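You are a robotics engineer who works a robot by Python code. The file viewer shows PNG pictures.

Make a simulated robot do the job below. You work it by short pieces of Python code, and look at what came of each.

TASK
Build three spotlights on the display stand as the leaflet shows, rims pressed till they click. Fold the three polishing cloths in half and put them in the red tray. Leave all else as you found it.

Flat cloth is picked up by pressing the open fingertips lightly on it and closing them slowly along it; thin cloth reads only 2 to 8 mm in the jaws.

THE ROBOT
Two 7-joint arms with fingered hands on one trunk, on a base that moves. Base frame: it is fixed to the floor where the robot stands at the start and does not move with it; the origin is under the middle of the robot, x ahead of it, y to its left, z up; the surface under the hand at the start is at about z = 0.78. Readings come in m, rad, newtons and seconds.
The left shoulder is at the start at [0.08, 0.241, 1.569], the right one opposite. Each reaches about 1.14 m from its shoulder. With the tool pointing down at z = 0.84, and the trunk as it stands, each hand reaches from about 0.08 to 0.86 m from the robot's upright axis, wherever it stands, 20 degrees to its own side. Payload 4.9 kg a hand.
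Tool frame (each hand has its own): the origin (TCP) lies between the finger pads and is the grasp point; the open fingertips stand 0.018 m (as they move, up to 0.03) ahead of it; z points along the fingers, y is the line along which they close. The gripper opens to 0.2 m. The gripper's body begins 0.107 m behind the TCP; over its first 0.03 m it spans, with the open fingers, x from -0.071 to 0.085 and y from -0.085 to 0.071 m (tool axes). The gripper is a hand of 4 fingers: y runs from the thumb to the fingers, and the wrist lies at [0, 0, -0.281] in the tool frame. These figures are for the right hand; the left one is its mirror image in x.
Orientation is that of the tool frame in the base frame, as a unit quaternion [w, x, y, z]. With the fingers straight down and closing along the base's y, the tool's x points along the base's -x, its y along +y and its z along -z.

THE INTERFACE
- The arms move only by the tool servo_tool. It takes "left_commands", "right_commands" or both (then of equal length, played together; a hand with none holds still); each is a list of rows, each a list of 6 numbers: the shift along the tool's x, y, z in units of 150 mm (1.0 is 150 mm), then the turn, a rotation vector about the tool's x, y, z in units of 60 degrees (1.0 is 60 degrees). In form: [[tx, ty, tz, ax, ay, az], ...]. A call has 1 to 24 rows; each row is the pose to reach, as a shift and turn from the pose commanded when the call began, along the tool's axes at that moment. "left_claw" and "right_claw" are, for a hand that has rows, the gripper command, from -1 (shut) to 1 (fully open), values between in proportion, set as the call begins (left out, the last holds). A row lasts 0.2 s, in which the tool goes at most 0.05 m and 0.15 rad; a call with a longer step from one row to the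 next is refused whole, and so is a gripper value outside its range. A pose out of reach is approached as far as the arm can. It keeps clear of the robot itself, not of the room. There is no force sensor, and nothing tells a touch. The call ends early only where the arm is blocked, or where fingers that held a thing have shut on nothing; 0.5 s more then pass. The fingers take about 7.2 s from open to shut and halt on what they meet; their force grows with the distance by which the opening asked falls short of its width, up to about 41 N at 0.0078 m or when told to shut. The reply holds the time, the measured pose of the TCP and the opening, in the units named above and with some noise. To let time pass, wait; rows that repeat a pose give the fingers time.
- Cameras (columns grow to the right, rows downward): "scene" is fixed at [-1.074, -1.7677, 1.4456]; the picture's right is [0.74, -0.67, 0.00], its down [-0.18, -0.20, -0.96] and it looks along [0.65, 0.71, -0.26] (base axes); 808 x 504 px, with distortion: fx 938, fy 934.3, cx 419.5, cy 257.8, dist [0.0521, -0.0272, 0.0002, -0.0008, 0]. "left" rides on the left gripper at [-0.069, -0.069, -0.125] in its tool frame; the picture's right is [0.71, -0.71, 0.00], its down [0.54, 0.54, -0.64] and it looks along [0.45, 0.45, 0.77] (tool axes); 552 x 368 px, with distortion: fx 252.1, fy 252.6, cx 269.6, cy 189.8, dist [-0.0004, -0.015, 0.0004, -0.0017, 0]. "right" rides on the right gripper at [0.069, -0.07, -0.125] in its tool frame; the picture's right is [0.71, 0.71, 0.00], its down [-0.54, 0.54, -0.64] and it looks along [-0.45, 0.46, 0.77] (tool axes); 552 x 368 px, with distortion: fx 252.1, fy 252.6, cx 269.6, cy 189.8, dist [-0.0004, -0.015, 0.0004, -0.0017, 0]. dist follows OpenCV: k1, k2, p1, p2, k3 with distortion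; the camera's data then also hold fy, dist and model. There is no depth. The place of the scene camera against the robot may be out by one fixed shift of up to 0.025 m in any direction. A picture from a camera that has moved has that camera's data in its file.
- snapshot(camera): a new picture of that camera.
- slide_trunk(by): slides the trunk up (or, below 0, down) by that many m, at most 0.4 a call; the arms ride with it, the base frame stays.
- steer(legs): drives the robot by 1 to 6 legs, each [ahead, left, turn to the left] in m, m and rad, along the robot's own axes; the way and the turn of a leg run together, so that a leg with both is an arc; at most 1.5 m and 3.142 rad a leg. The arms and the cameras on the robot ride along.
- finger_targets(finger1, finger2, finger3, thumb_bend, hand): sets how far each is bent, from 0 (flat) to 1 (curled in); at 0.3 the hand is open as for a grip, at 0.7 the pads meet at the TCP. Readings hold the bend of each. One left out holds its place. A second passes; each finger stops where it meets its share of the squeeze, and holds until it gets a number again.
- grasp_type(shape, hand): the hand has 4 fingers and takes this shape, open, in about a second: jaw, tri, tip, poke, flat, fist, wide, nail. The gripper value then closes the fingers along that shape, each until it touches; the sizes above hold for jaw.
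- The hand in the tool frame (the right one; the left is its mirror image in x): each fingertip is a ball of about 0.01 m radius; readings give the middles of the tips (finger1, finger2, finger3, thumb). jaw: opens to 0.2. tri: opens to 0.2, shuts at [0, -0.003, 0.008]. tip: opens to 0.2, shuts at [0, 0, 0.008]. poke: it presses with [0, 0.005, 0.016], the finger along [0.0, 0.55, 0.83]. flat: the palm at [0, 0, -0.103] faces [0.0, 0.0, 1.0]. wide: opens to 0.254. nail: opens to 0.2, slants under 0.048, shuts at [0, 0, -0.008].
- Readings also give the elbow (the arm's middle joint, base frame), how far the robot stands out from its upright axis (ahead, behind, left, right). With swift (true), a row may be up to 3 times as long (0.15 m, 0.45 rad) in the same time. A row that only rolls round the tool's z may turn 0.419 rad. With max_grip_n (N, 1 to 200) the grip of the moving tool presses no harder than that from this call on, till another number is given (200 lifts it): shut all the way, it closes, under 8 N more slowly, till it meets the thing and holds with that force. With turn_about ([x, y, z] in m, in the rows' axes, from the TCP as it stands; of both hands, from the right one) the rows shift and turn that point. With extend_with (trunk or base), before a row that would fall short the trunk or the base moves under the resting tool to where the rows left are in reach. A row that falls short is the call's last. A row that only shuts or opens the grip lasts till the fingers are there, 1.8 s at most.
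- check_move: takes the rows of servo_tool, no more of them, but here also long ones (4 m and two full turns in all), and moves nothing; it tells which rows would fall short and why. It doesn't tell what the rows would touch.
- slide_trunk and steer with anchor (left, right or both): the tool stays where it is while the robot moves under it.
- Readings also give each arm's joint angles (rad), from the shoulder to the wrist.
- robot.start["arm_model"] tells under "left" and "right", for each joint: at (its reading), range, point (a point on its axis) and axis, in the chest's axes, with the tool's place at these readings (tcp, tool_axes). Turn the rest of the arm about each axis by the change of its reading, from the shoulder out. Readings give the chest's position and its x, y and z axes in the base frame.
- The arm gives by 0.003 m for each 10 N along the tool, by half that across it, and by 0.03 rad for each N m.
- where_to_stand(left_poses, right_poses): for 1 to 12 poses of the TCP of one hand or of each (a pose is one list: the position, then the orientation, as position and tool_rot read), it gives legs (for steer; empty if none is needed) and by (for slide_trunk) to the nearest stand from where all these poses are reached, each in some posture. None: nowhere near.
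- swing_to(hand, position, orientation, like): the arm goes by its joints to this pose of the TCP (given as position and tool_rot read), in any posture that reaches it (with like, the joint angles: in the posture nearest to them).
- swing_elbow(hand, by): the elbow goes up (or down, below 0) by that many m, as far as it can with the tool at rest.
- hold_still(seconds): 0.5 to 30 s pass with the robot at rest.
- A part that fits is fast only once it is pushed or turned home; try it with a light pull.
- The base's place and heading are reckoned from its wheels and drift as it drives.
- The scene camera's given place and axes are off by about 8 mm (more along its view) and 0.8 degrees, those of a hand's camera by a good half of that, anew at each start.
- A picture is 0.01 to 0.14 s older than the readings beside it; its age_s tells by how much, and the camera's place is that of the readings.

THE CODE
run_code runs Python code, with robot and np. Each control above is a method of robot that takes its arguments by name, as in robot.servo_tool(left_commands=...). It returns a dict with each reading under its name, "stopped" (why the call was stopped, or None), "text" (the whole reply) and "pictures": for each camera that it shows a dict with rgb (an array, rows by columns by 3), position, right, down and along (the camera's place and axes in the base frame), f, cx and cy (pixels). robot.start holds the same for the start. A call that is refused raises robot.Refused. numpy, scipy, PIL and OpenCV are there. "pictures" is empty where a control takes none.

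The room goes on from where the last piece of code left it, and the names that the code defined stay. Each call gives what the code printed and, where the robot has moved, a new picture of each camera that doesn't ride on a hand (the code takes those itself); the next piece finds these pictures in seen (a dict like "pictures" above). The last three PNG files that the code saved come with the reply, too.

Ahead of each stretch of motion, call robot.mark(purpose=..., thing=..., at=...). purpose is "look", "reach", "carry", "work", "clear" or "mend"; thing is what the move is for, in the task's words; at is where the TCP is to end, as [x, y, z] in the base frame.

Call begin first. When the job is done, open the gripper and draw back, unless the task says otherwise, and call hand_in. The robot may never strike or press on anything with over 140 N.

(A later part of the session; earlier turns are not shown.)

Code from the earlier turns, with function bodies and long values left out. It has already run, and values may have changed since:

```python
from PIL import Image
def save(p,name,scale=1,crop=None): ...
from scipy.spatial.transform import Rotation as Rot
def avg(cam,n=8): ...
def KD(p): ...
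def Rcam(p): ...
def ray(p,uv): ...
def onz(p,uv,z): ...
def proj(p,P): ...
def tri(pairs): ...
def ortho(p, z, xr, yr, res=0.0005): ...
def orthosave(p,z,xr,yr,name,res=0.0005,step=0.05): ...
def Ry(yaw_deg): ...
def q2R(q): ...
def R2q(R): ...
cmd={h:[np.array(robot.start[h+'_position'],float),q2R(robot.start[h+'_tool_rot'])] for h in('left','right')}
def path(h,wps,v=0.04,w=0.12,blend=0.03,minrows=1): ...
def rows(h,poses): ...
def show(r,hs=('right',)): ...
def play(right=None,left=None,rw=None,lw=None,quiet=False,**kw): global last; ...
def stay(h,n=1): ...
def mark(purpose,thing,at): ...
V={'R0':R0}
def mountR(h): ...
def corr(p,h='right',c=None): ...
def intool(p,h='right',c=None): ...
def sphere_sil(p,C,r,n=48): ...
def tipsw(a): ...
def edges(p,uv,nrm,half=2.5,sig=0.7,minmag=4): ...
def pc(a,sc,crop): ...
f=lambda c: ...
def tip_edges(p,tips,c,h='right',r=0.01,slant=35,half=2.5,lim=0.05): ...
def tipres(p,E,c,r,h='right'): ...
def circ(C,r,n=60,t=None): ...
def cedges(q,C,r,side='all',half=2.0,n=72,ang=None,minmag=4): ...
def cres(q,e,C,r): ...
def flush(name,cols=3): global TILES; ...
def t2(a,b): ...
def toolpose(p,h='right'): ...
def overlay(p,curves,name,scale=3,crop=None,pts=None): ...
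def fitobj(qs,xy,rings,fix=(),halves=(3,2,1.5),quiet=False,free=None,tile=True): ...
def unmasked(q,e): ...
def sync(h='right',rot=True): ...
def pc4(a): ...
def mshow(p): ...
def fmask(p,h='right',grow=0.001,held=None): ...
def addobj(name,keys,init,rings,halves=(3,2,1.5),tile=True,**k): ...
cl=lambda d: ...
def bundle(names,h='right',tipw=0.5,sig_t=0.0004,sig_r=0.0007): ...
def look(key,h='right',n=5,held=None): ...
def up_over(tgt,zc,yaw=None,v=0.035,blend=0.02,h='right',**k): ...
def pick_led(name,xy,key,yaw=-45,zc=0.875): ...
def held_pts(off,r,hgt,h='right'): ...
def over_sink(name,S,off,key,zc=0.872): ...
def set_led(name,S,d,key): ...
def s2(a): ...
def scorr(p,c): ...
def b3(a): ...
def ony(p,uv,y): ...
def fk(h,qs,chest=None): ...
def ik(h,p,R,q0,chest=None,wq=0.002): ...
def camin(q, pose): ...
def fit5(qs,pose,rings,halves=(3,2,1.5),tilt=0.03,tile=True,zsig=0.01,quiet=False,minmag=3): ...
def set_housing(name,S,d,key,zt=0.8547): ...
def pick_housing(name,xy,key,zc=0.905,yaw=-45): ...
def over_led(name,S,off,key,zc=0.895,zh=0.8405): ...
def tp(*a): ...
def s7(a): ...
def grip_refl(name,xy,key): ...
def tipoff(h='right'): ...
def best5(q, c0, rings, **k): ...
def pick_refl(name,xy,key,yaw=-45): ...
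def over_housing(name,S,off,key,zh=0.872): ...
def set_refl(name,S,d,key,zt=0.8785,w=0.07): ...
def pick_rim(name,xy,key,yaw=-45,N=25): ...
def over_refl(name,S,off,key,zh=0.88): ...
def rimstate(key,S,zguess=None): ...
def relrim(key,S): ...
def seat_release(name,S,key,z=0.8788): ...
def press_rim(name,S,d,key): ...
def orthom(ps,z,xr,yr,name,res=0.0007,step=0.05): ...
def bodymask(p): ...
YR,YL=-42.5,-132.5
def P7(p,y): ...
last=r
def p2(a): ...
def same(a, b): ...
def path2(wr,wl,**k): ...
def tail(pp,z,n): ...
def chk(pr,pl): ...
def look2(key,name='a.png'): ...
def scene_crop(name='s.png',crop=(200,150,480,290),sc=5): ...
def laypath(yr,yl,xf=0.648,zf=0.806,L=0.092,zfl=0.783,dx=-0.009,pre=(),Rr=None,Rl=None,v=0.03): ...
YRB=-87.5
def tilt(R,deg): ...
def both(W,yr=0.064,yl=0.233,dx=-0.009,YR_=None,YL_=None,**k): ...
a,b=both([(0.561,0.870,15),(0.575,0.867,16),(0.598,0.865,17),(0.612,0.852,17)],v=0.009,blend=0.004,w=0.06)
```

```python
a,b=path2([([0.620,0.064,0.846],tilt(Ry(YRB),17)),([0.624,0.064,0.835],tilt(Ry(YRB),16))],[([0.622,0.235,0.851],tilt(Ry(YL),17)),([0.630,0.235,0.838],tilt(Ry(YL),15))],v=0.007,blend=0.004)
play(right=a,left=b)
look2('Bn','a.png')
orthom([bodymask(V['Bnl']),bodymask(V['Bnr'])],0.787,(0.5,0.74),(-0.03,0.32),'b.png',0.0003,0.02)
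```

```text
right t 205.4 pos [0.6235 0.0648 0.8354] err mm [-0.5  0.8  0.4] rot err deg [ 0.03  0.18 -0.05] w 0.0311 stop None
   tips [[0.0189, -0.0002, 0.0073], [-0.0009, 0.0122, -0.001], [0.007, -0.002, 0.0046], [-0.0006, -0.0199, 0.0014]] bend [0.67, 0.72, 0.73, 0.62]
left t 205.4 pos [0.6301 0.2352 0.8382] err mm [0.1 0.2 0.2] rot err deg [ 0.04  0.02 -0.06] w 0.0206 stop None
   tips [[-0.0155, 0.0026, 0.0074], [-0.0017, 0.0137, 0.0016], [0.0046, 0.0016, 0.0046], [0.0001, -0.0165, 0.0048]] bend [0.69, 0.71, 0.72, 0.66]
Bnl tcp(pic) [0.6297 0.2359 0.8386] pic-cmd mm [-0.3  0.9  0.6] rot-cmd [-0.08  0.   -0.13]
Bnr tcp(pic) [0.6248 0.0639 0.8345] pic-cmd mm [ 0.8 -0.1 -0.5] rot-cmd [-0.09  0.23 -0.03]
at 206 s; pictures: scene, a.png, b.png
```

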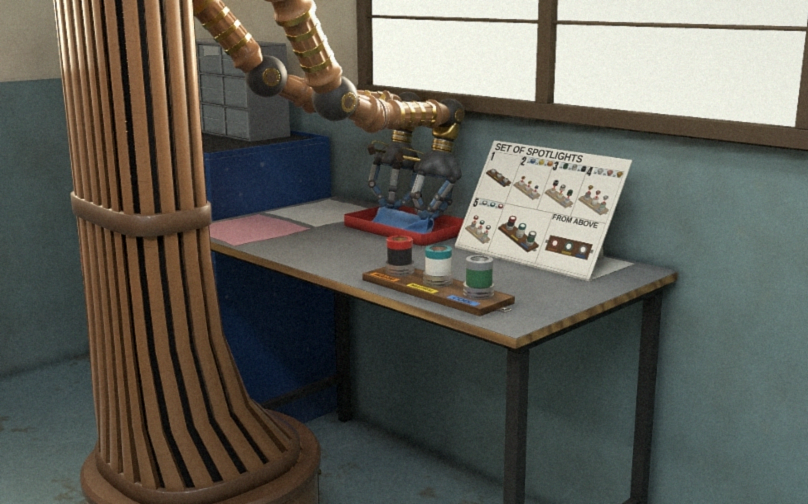

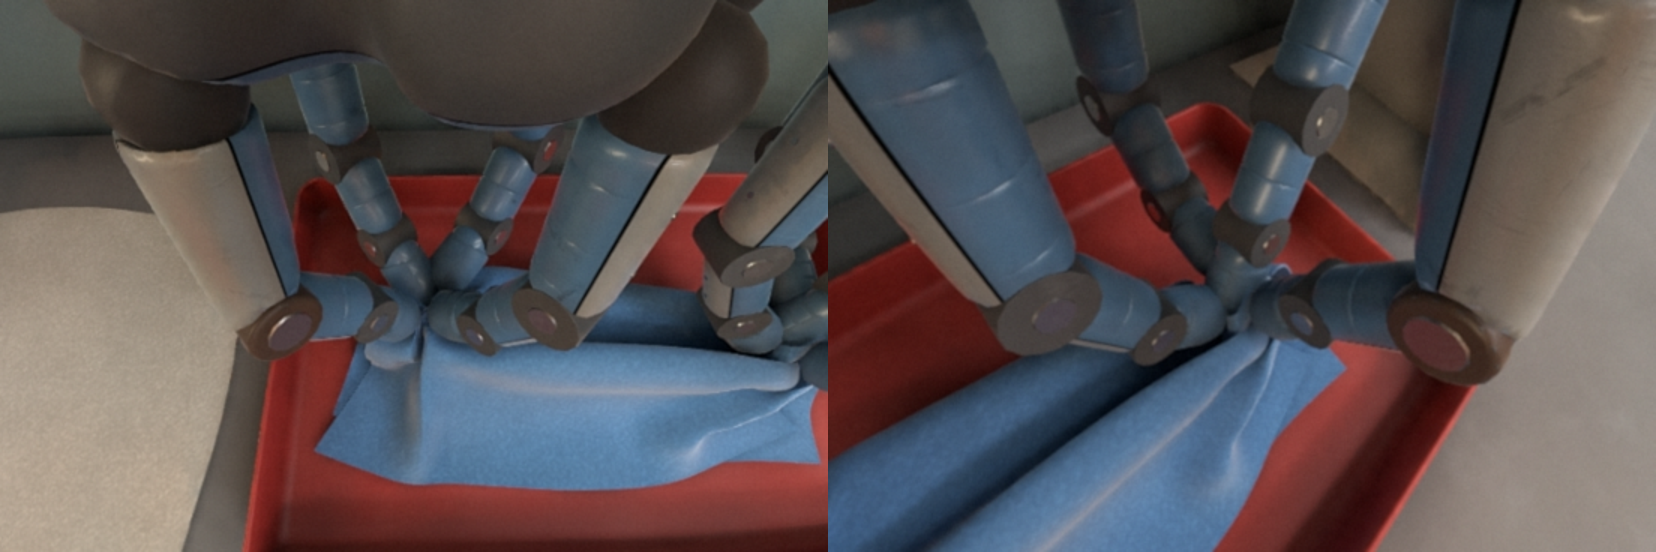

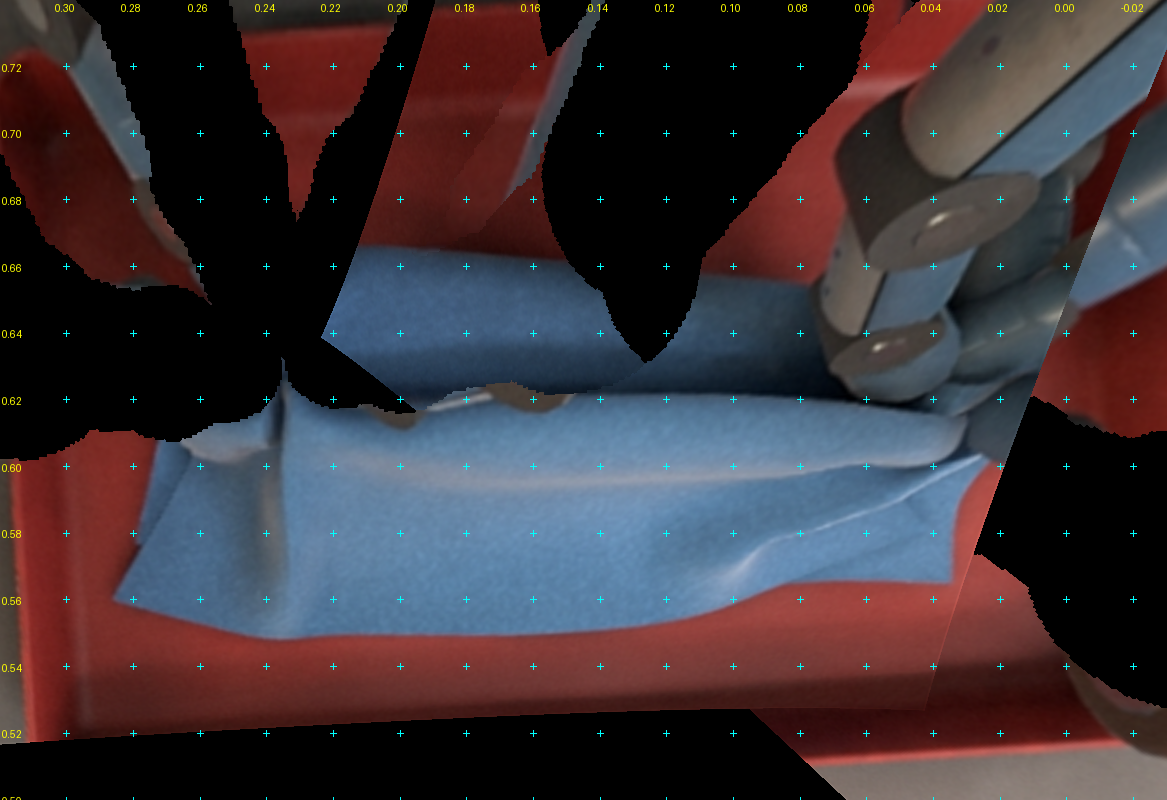

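```python
a,b=path2([([0.637,0.064,0.823],tilt(Ry(YRB),13))],[([0.643,0.235,0.825],tilt(Ry(YL),12))],v=0.007)
play(right=a,left=b,quiet=True)
mark('clear','blue polishing cloth',a[-1][0])
play(right=stay('right',6),left=stay('left',6),rw=0.055,lw=0.06)
look2('Bo','a.png');scene_crop('s.png',crop=(300,150,480,260),sc=7);
```

```text
right t 209.3 pos [0.6354 0.0648 0.824 ] err mm [-1.6  0.8  1. ] rot err deg [ 0.04 -0.    0.02] w 0.0546 stop None
   tips [[0.0369, -0.0002, 0.0071], [-0.0002, 0.0365, 0.008], [-0.0376, 0.0, 0.0069], [0.0007, -0.038, 0.0086]] bend [0.59, 0.59, 0.59, 0.59]
left t 209.3 pos [0.6431 0.2352 0.8248] err mm [ 0.1  0.2 -0.2] rot err deg [ 0.12  0.23 -0.06] w 0.0602 stop None
   tips [[-0.0401, -0.0001, 0.0082], [0.0008, 0.0385, 0.0078], [0.0399, -0.0011, 0.0078], [-0.0001, -0.0402, 0.0081]] bend [0.58, 0.58, 0.58, 0.58]
Bol tcp(pic) [0.6425 0.2355 0.8254] pic-cmd mm [-0.5  0.5  0.4] rot-cmd [-0.01  0.28 -0.13]
Bor tcp(pic) [0.6366 0.0638 0.8233] pic-cmd mm [-0.4 -0.2  0.3] rot-cmd [ 0.02 -0.05 -0.06]
at 209 s; pictures: scene, a.png, s.png
```

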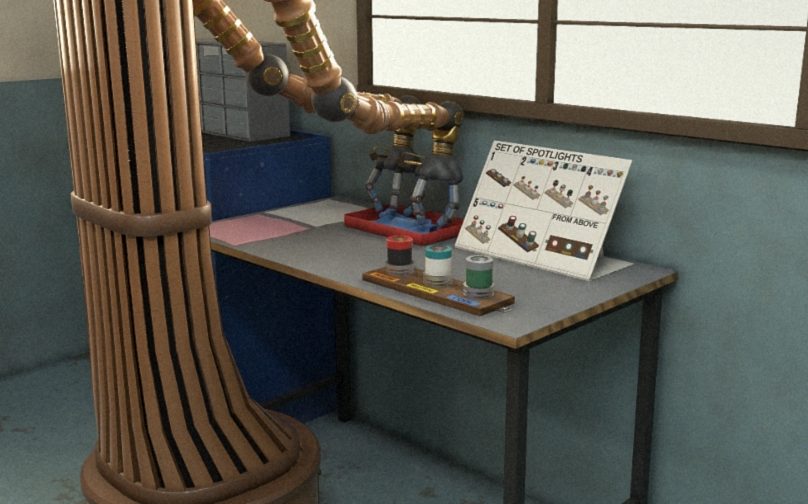

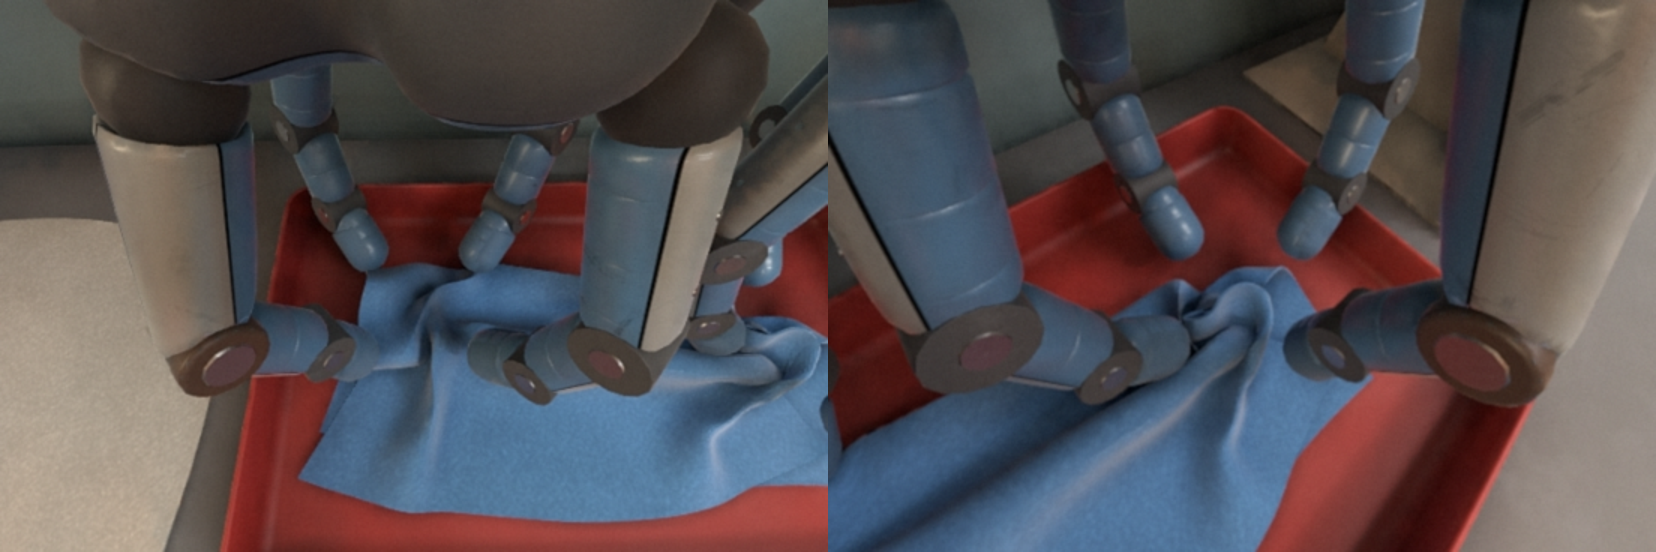

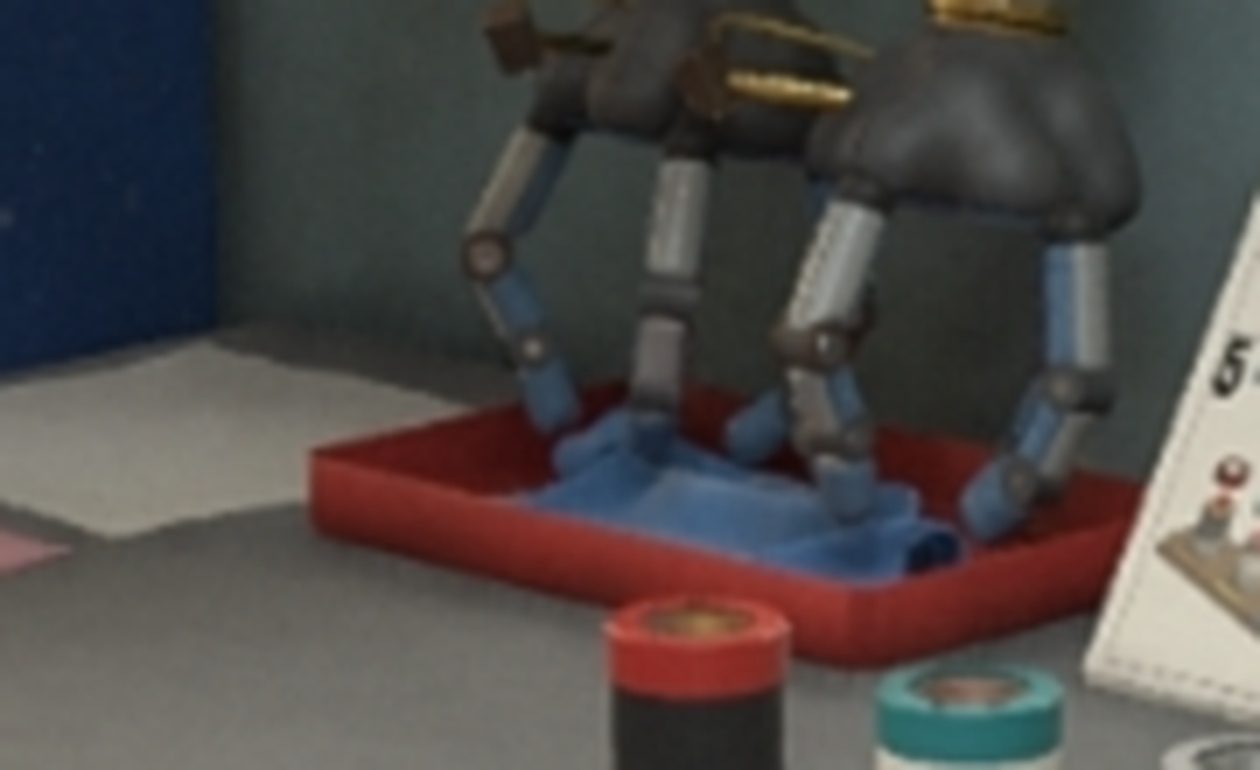

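```python
print(cmd)
print(last['text'])
look2('s0','s0.png')
```

```text
{'left': [array([0.643, 0.235, 0.825]), array([[ 0.66006078,  0.72194512, -0.20764156],
       [ 0.73649985, -0.67635782, -0.01039559],
       [-0.14794504, -0.14606625, -0.97814974]])], 'right': [array([0.637, 0.064, 0.823]), array([[-0.04378294,  0.97345338, -0.22465881],
       [ 0.99904003,  0.04233798, -0.01124756],
       [-0.00143738, -0.22493559, -0.97437257]])]}
clock: 209.3
left_position: [0.6431, 0.2352, 0.8248]
left_tool_rot: [-0.039, 0.91, 0.4, -0.099]
left_width: 0.0602
left_shape: jaw
left_bend: [0.58, 0.58, 0.58, 0.58]
left_fingertips: [[-0.0401, -0.0001, 0.0082], [0.0008, 0.0385, 0.0078], [0.0399, -0.0011, 0.0078], [-0.0001, -0.0402, 0.0081]]
left_joint angles: [-0.389, 0.56, 0.077, 0.845, 0.035, -1.6, -0.421]
left_elbow: [0.319, 0.3691, 1.212]
right_position: [0.6354, 0.0648, 0.824]
right_tool_rot: [-0.078, 0.687, 0.718, -0.082]
right_width: 0.0546
right_shape: jaw
right_bend: [0.59, 0.59, 0.59, 0.59]
right_fingertips: [[0.0369, -0.0002, 0.0071], [-0.0002, 0.0365, 0.008], [-0.0376, 0.0, 0.0069], [0.0007, -0.038, 0.0086]]
right_joint angles: [-0.281, 0.438, 0.258, 1.051, -0.106, -1.698, 0.016]
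right_elbow: [0.287, 0.04, 1.181]
left joints allow a turn about the tool's z of: [2.793, -3.665]
right joints allow a turn about the tool's z of: [3.142, -3.142]
trunk travel left (down, up): [-0.586, 0.254]
robot x, y, heading: [-0.011, 0.227, 0.002]
stands out: [0.77, 0.3, 0.34, 0.34]
chest position: [-0.0061, 0.2268, 1.5687]
chest axes: [[1.0, 0.003, -0.0046], [-0.003, 1.0, 0.0005], [0.0046, -0.0005, 1.0]]
s0l tcp(pic) [0.6425 0.2355 0.8254] pic-cmd mm [-0.5  0.5  0.4] rot-cmd [-0.01  0.28 -0.13]
s0r tcp(pic) [0.6366 0.0638 0.8233] pic-cmd mm [-0.4 -0.2  0.3] rot-cmd [ 0.02 -0.05 -0.06]
at 209 s; pictures: s0.png
```

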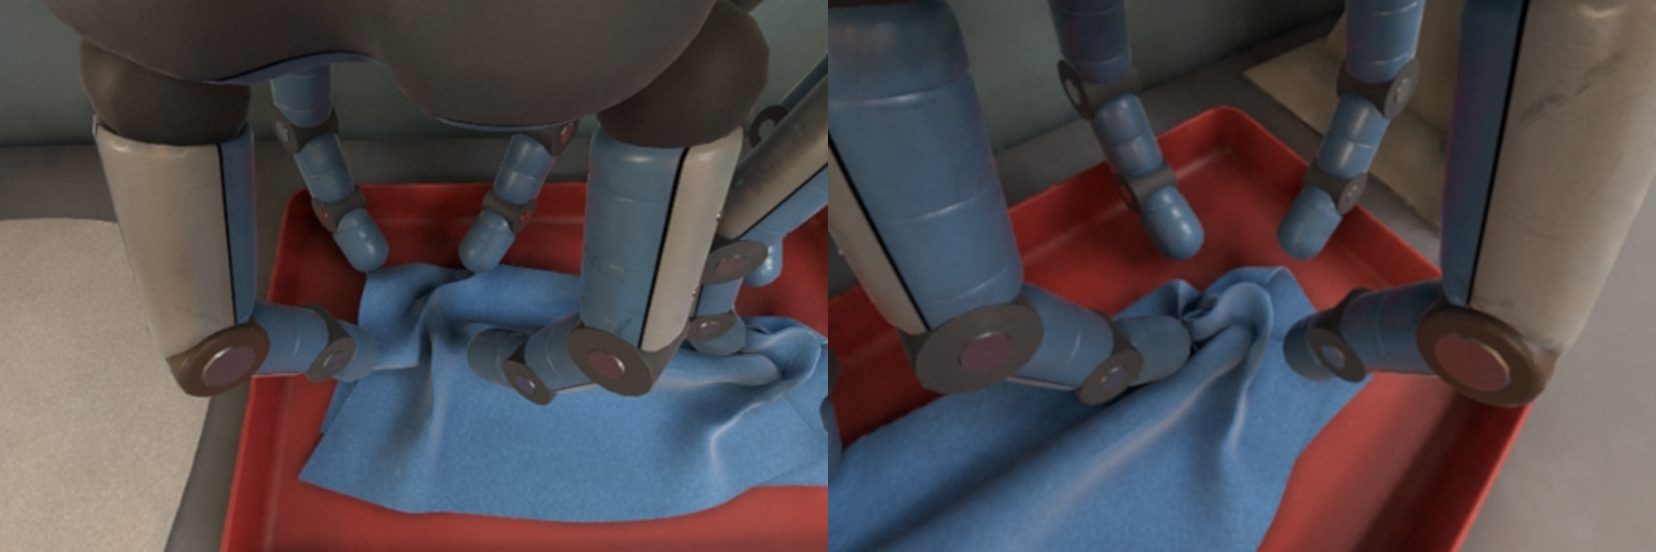

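```python
mark('clear','blue polishing cloth',[0.62,0.064,0.90])
pr,pl=path2([([0.640,0.064,0.85],None),([0.625,0.064,0.90],Ry(YRB))],[([0.645,0.235,0.85],None),([0.625,0.235,0.90],Ry(YL))],v=0.03)
chk(pr,pl)
play(right=pr,left=pl,rw=0.07,lw=0.07)
a,b=look2('s1','a.png')
orthom([bodymask(V['s1l']),bodymask(V['s1r'])],0.787,(0.48,0.76),(-0.06,0.36),'o.png',0.0004,0.05)
sc=scene_crop('s.png',(230,150,400,260),8)
```

```text
every row is in reach
left fingertips at the last pose, as now bent (base frame): [[0.598, 0.206, 0.892], [0.654, 0.209, 0.892], [0.652, 0.265, 0.892], [0.596, 0.262, 0.892]]
right fingertips at the last pose, as now bent (base frame): [[0.622, 0.102, 0.893], [0.661, 0.066, 0.893], [0.626, 0.028, 0.893], [0.586, 0.063, 0.893]]
right t 210.8 pos [0.6243 0.0647 0.9008] err mm [-0.7  0.7  0.8] rot err deg [-0.    0.16 -0.07] w 0.0686 stop None
   tips [[0.0447, 0.0001, 0.0081], [0.0002, 0.0447, 0.0078], [-0.0429, -0.0002, 0.0085], [-0.0004, -0.0442, 0.0077]] bend [0.56, 0.56, 0.56, 0.56]
left t 210.8 pos [0.6256 0.2353 0.8994] err mm [ 0.6  0.3 -0.6] rot err deg [ 0.26 -0.01  0.15] w 0.07 stop None
   tips [[-0.0454, -0.0004, 0.0085], [0.0007, 0.0446, 0.0082], [0.0447, -0.0006, 0.0077], [0.0, -0.0447, 0.0072]] bend [0.56, 0.56, 0.56, 0.56]
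s1l tcp(pic) [0.625  0.2359 0.8999] pic-cmd mm [ 0.   0.9 -0.1] rot-cmd [ 0.14 -0.06  0.02]
s1r tcp(pic) [0.6255 0.0637 0.9002] pic-cmd mm [ 0.5 -0.3  0.2] rot-cmd [-0.01  0.06 -0.03]
at 211 s; pictures: scene, a.png, o.png, s.png
```

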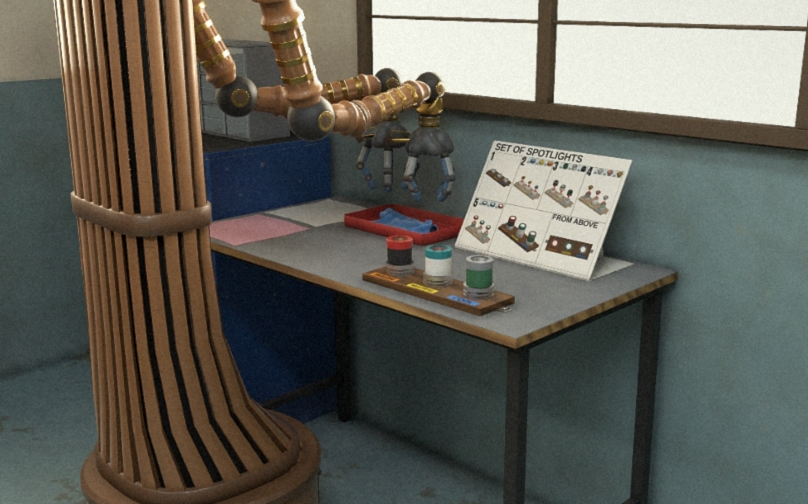

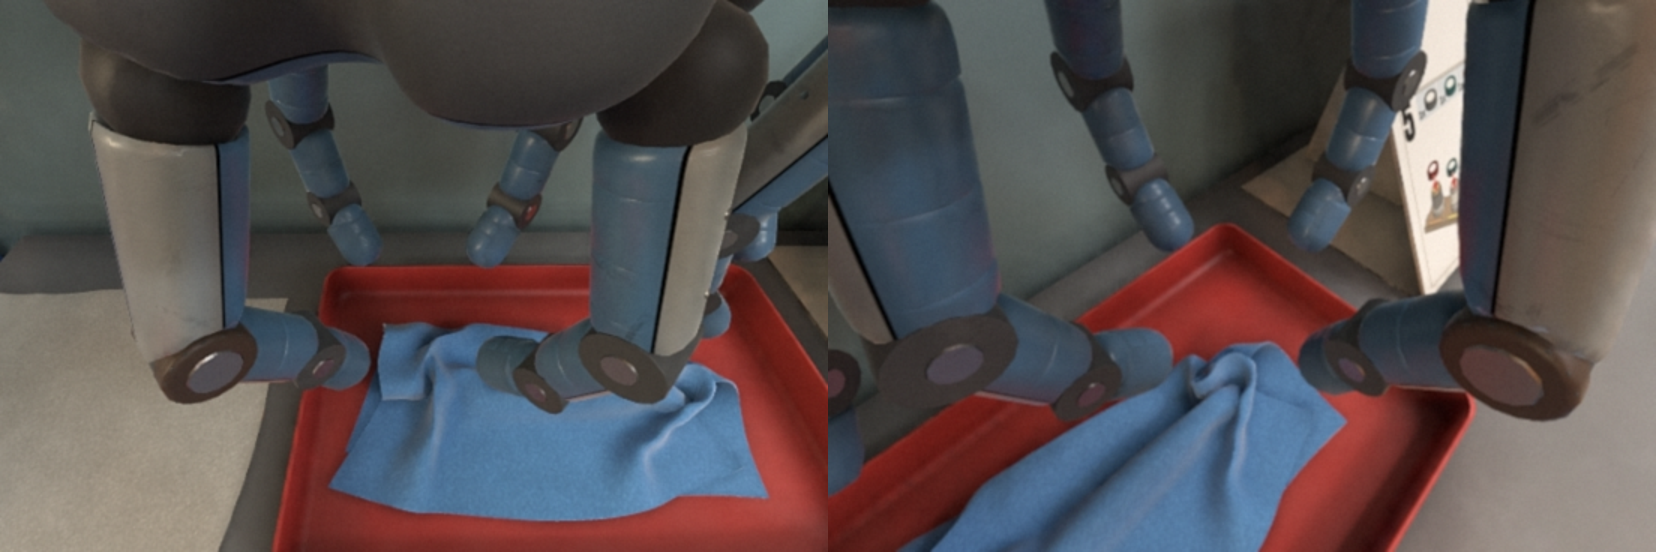

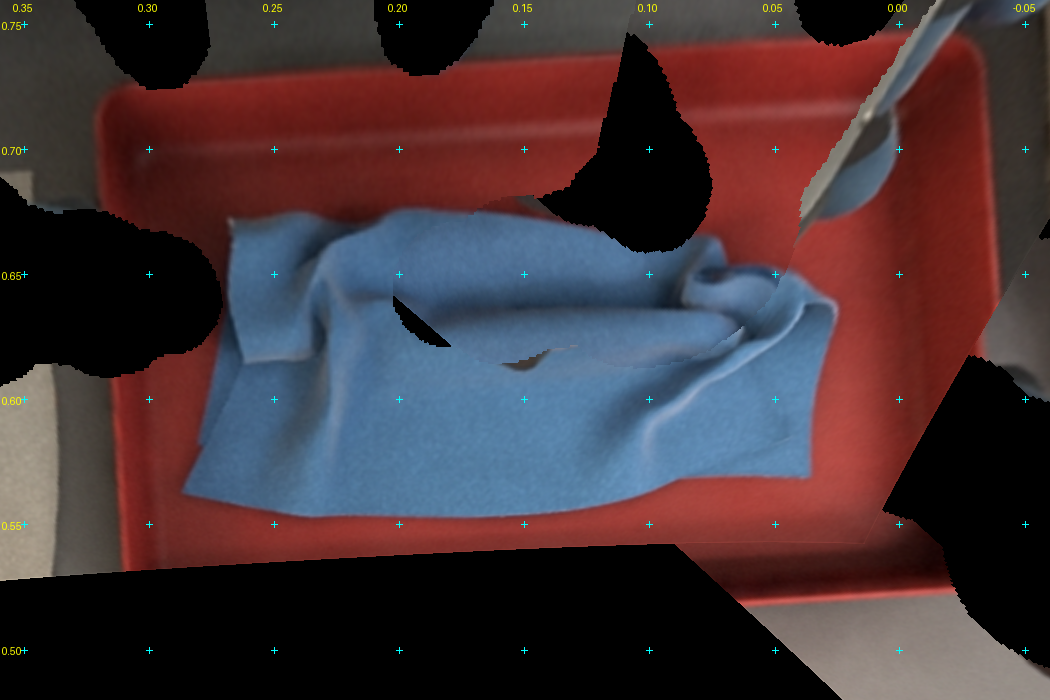

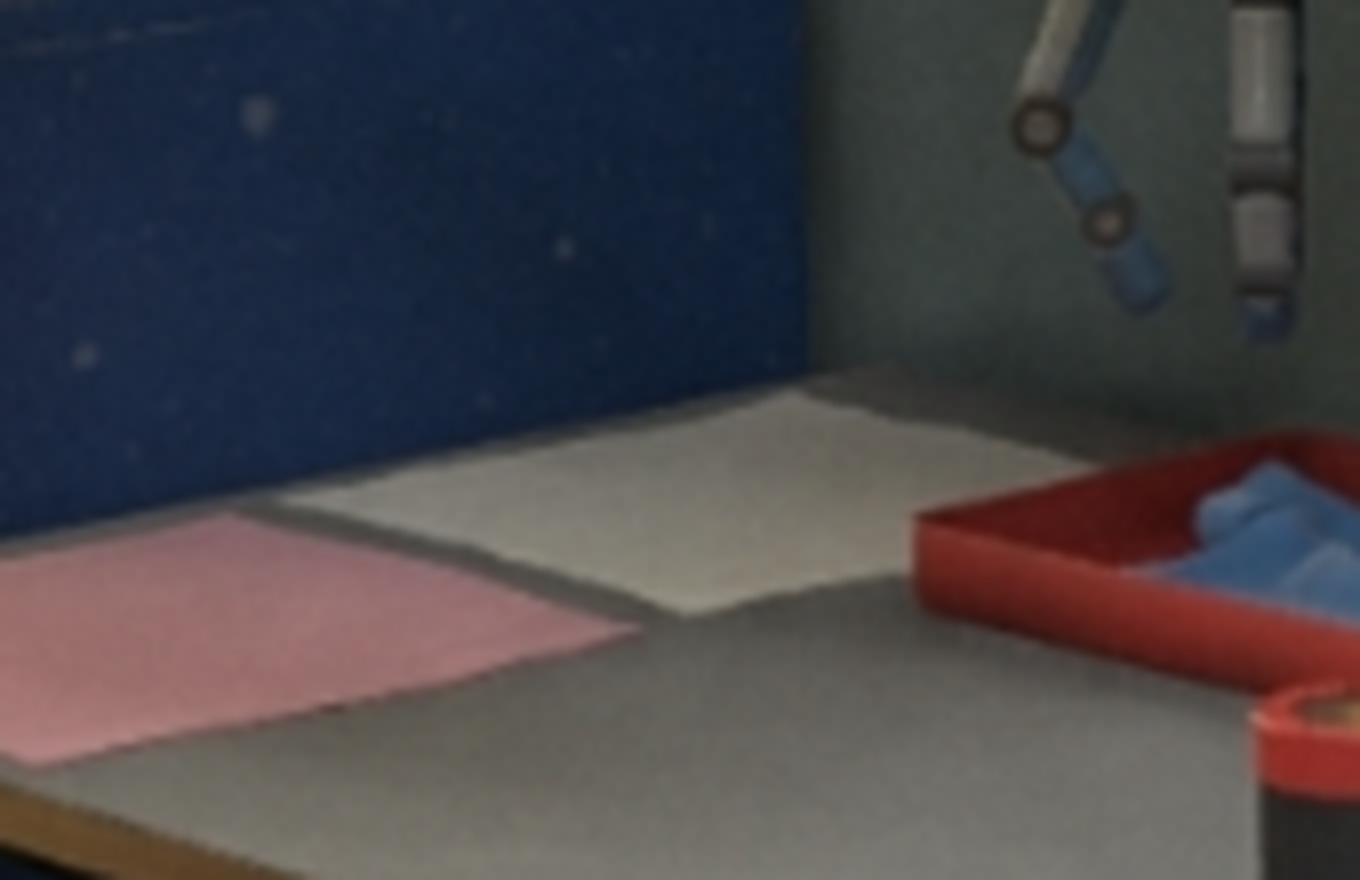

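```python
a=look('s2l','left',8);b=look('s2r','right',8)
ia=Image.fromarray(a['rgb']).rotate(180).crop((210,195,530,360)).resize((1600,825),Image.BICUBIC);ia.save('a.png')
ib=Image.fromarray(b['rgb']).rotate(180).crop((60,205,380,368)).resize((1600,815),Image.BICUBIC);ib.save('b.png')
sc=scene_crop('s.png',(335,190,475,255),11)
```

```text
s2l tcp(pic) [0.625  0.2359 0.8999] pic-cmd mm [ 0.   0.9 -0.1] rot-cmd [ 0.14 -0.06  0.02]
s2r tcp(pic) [0.6255 0.0637 0.9002] pic-cmd mm [ 0.5 -0.3  0.2] rot-cmd [-0.01  0.06 -0.03]
at 211 s; pictures: a.png, b.png, s.png
```

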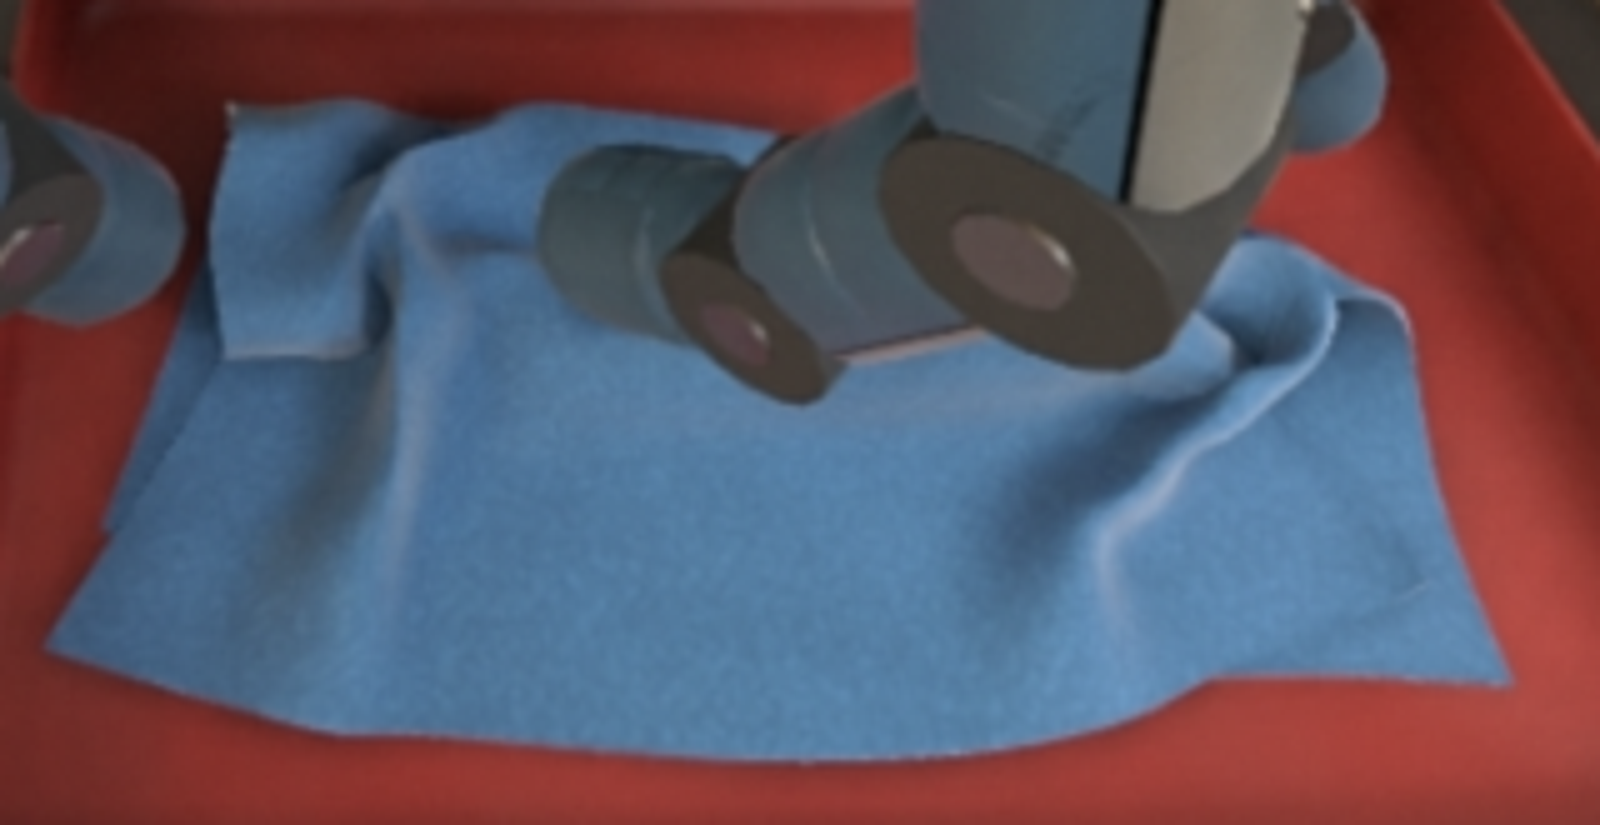

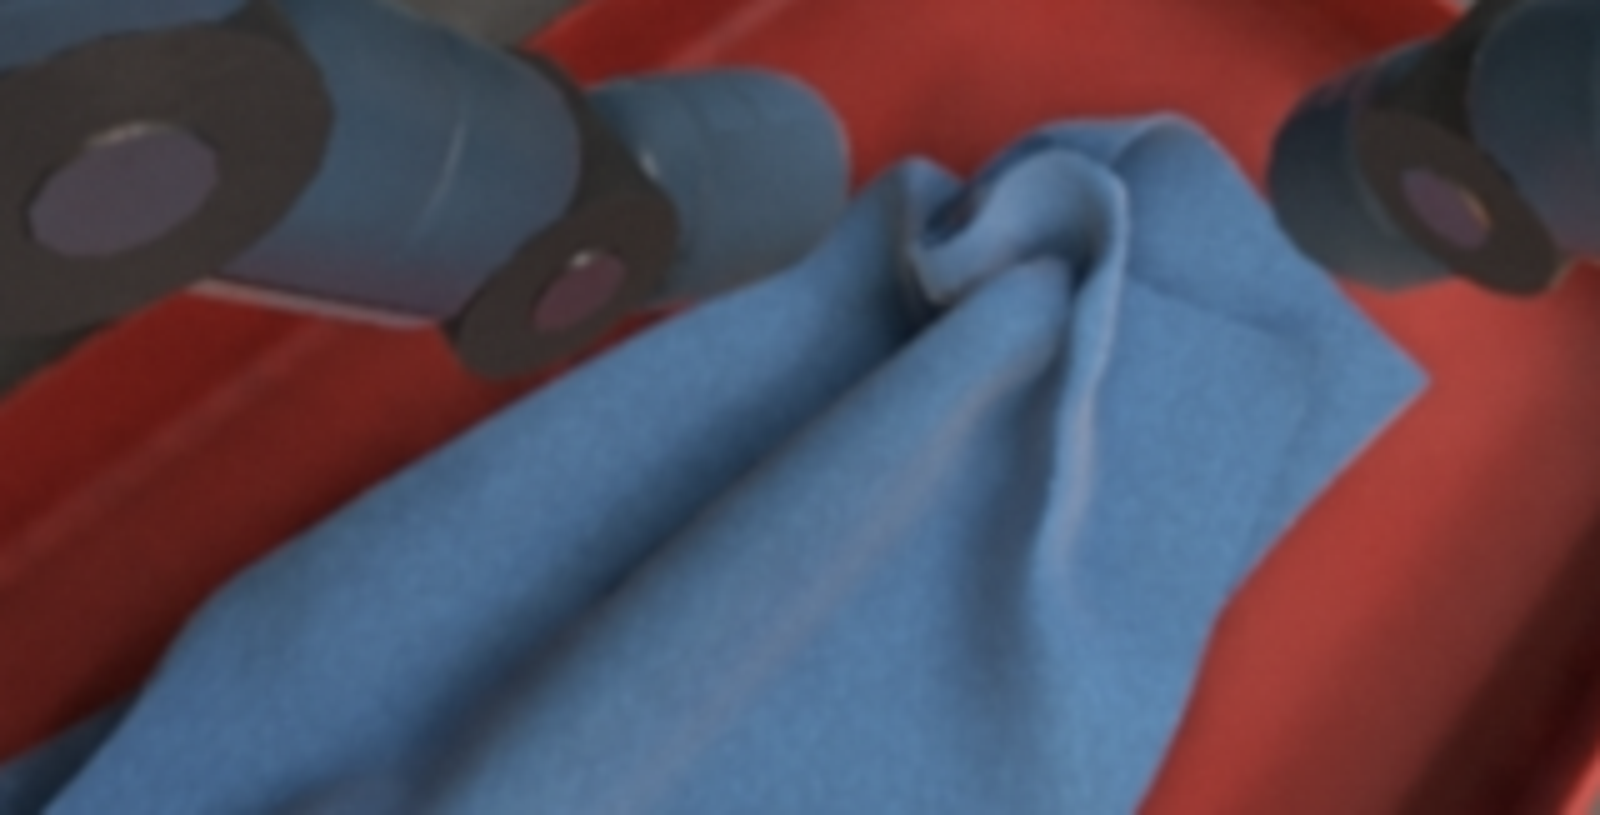

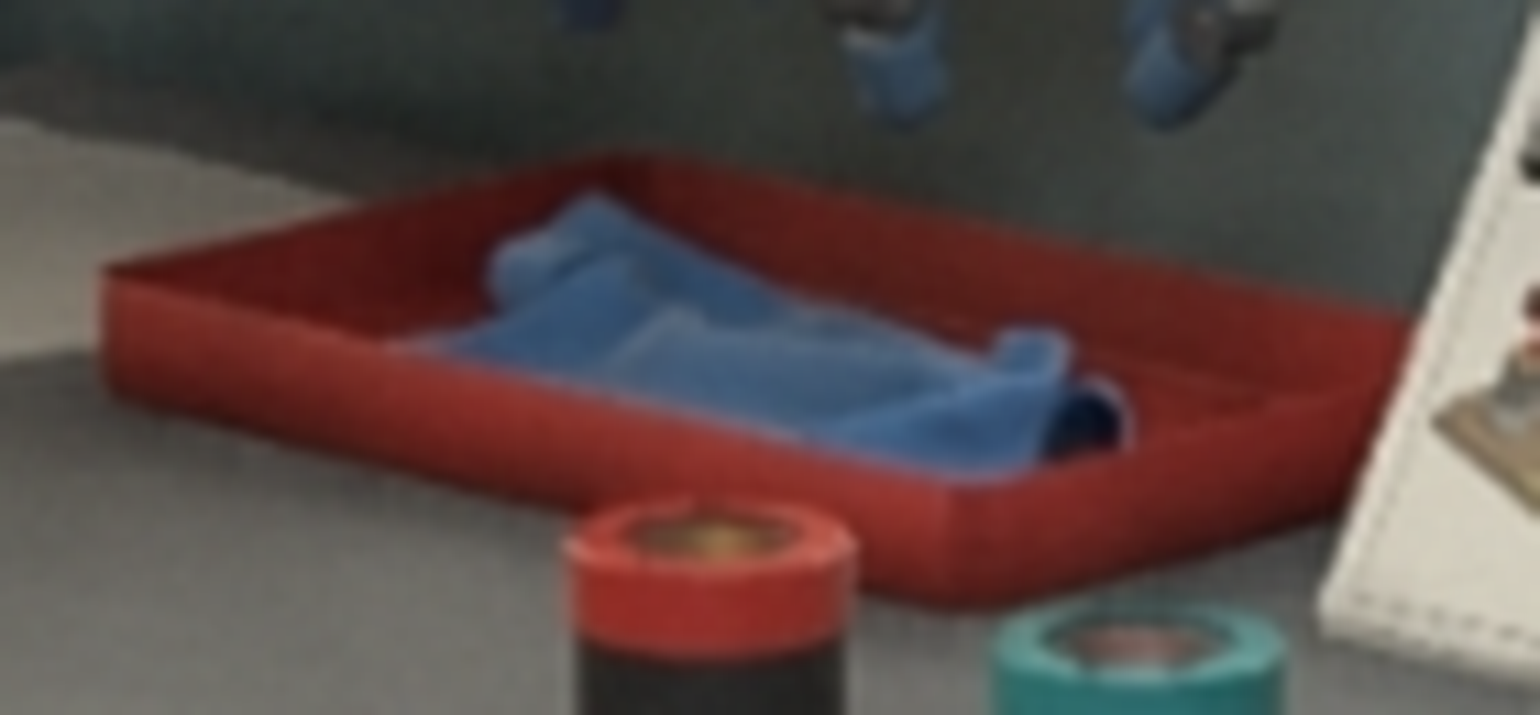

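```python
mark('mend','blue polishing cloth',cmd['right'][0])
r=robot.grasp_type(shape='poke',hand='right');last=r
print(r['stopped'],r['clock'],r['right_bend'],r['right_fingertips'],r['right_width'])
r=robot.finger_targets(finger2=0.65,thumb_bend=0.65,hand='right');last=r
print(r['text'])
a,b=look2('s3','a.png')
sc=scene_crop('s.png',(335,100,475,230),8)
```

```text
None 212.4 [0.75, 0.74, 0.76, 0.81] [[0.0329, -0.0003, -0.0374], [0.0008, 0.0312, -0.0337], [-0.0323, -0.0004, -0.0382], [-0.0003, 0.002, 0.0069]] 0.0
clock: 213.7
left_position: [0.6249, 0.2355, 0.9002]
left_tool_rot: [-0.002, 0.915, 0.404, 0.001]
left_width: 0.07
left_shape: jaw
left_bend: [0.56, 0.56, 0.56, 0.56]
left_fingertips: [[-0.0454, -0.0004, 0.0085], [0.0007, 0.0446, 0.0082], [0.0447, -0.0006, 0.0077], [0.0, -0.0447, 0.0072]]
left_joint angles: [-0.431, 0.337, 0.04, 1.389, -0.019, -1.723, -0.353]
left_elbow: [0.237, 0.392, 1.161]
right_position: [0.6236, 0.0649, 0.9014]
right_tool_rot: [-0.001, 0.692, 0.722, -0.001]
right_width: 0.0593
right_shape: fingers
right_bend: [0.75, 0.79, 0.75, 0.31]
right_fingertips: [[0.0337, 0.0006, -0.0388], [-0.0005, 0.017, -0.0299], [-0.0336, 0.0003, -0.0392], [0.0002, -0.0355, 0.0172]]
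right_joint angles: [-0.339, 0.241, 0.248, 1.534, -0.059, -1.766, 0.045]
right_elbow: [0.208, 0.026, 1.144]
trunk travel left (down, up): [-0.586, 0.254]
robot x, y, heading: [-0.011, 0.227, 0.002]
stands out: [0.73, 0.3, 0.34, 0.34]
chest position: [-0.0072, 0.2268, 1.5687]
chest axes: [[1.0, 0.003, -0.0039], [-0.003, 1.0, 0.0004], [0.0039, -0.0004, 1.0]]
s3l tcp(pic) [0.6244 0.2358 0.9006] pic-cmd mm [-0.6  0.8  0.6] rot-cmd [ 0.14 -0.1   0.03]
s3r tcp(pic) [0.6249 0.0639 0.9008] pic-cmd mm [-0.1 -0.1  0.8] rot-cmd [-0.01  0.05 -0.02]
at 214 s; pictures: scene, a.png, s.png
```

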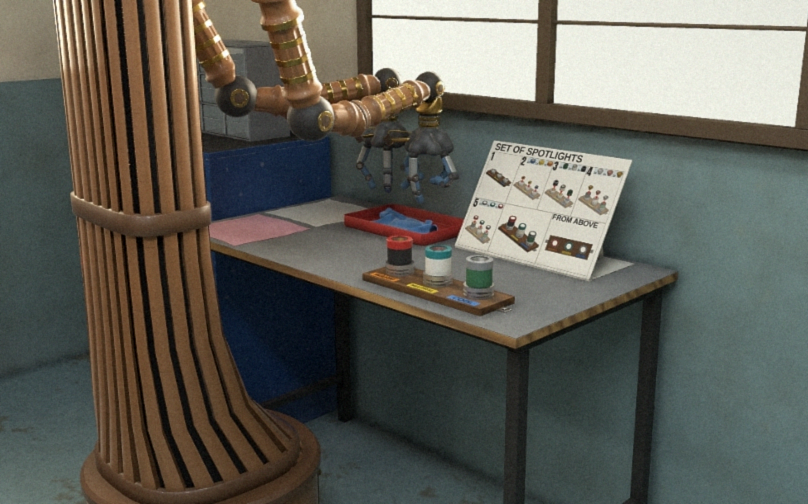

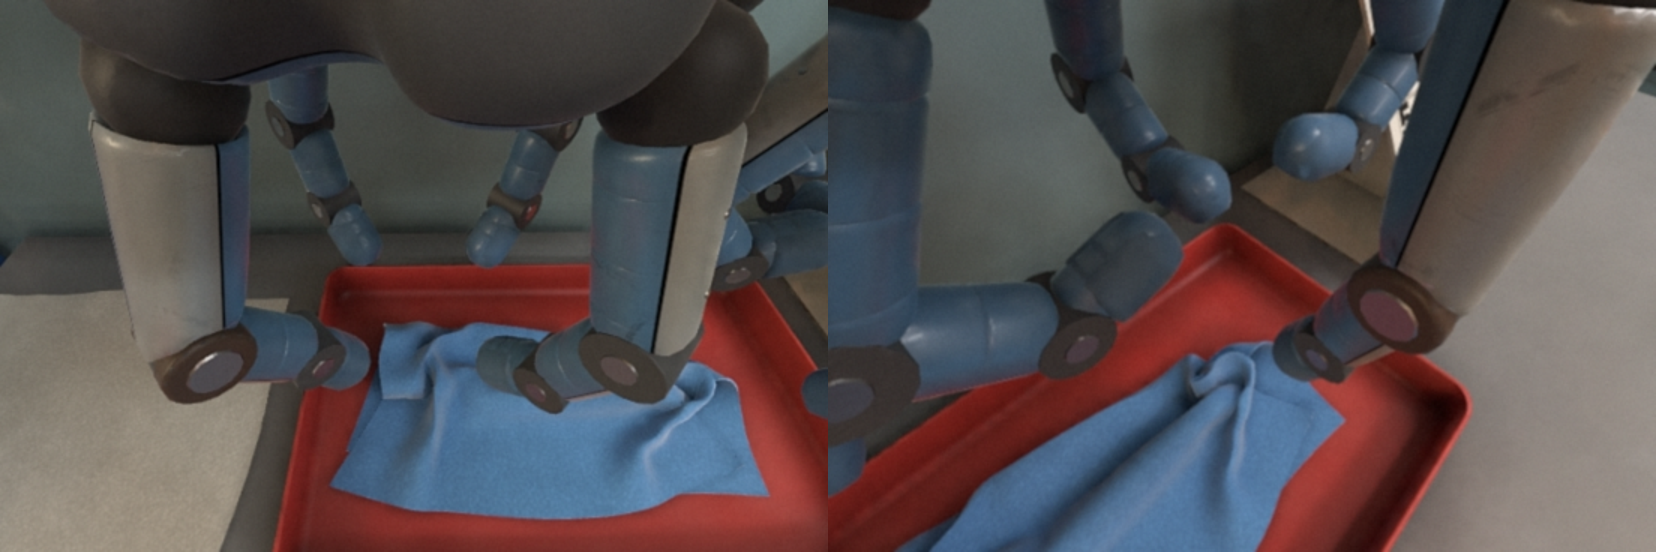

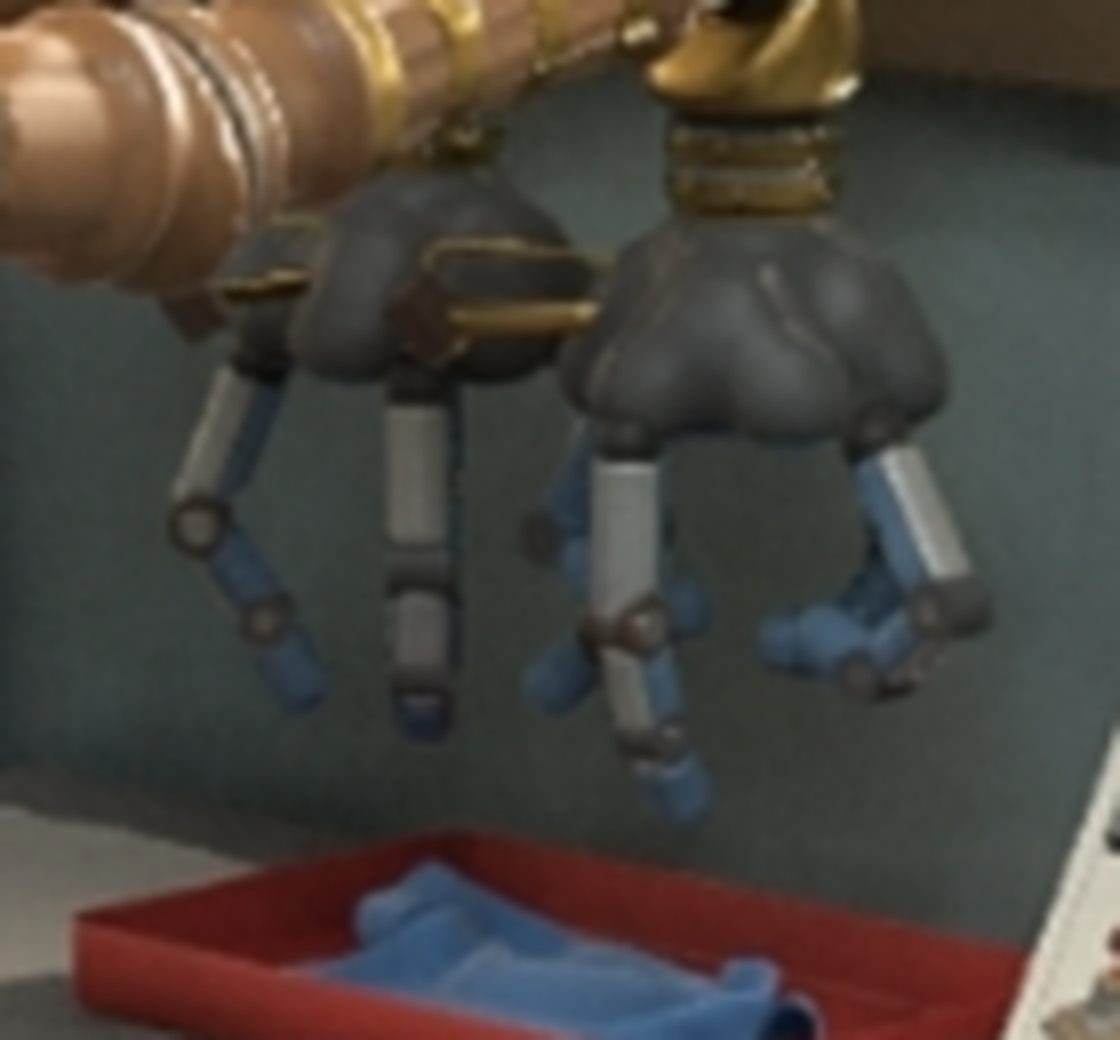

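```python
r=robot.snapshot(camera='right');print(r['text']);print([k for k in r])
a,b=look2('s4','a.png')
```

```text
taken
['stopped', 'text', 'taken', 'pictures']
s4l tcp(pic) [0.6244 0.2358 0.9006] pic-cmd mm [-0.6  0.8  0.6] rot-cmd [ 0.14 -0.1   0.03]
s4r tcp(pic) [0.6249 0.0639 0.9008] pic-cmd mm [-0.1 -0.1  0.8] rot-cmd [-0.01  0.05 -0.02]
at 214 s; pictures: a.png
```

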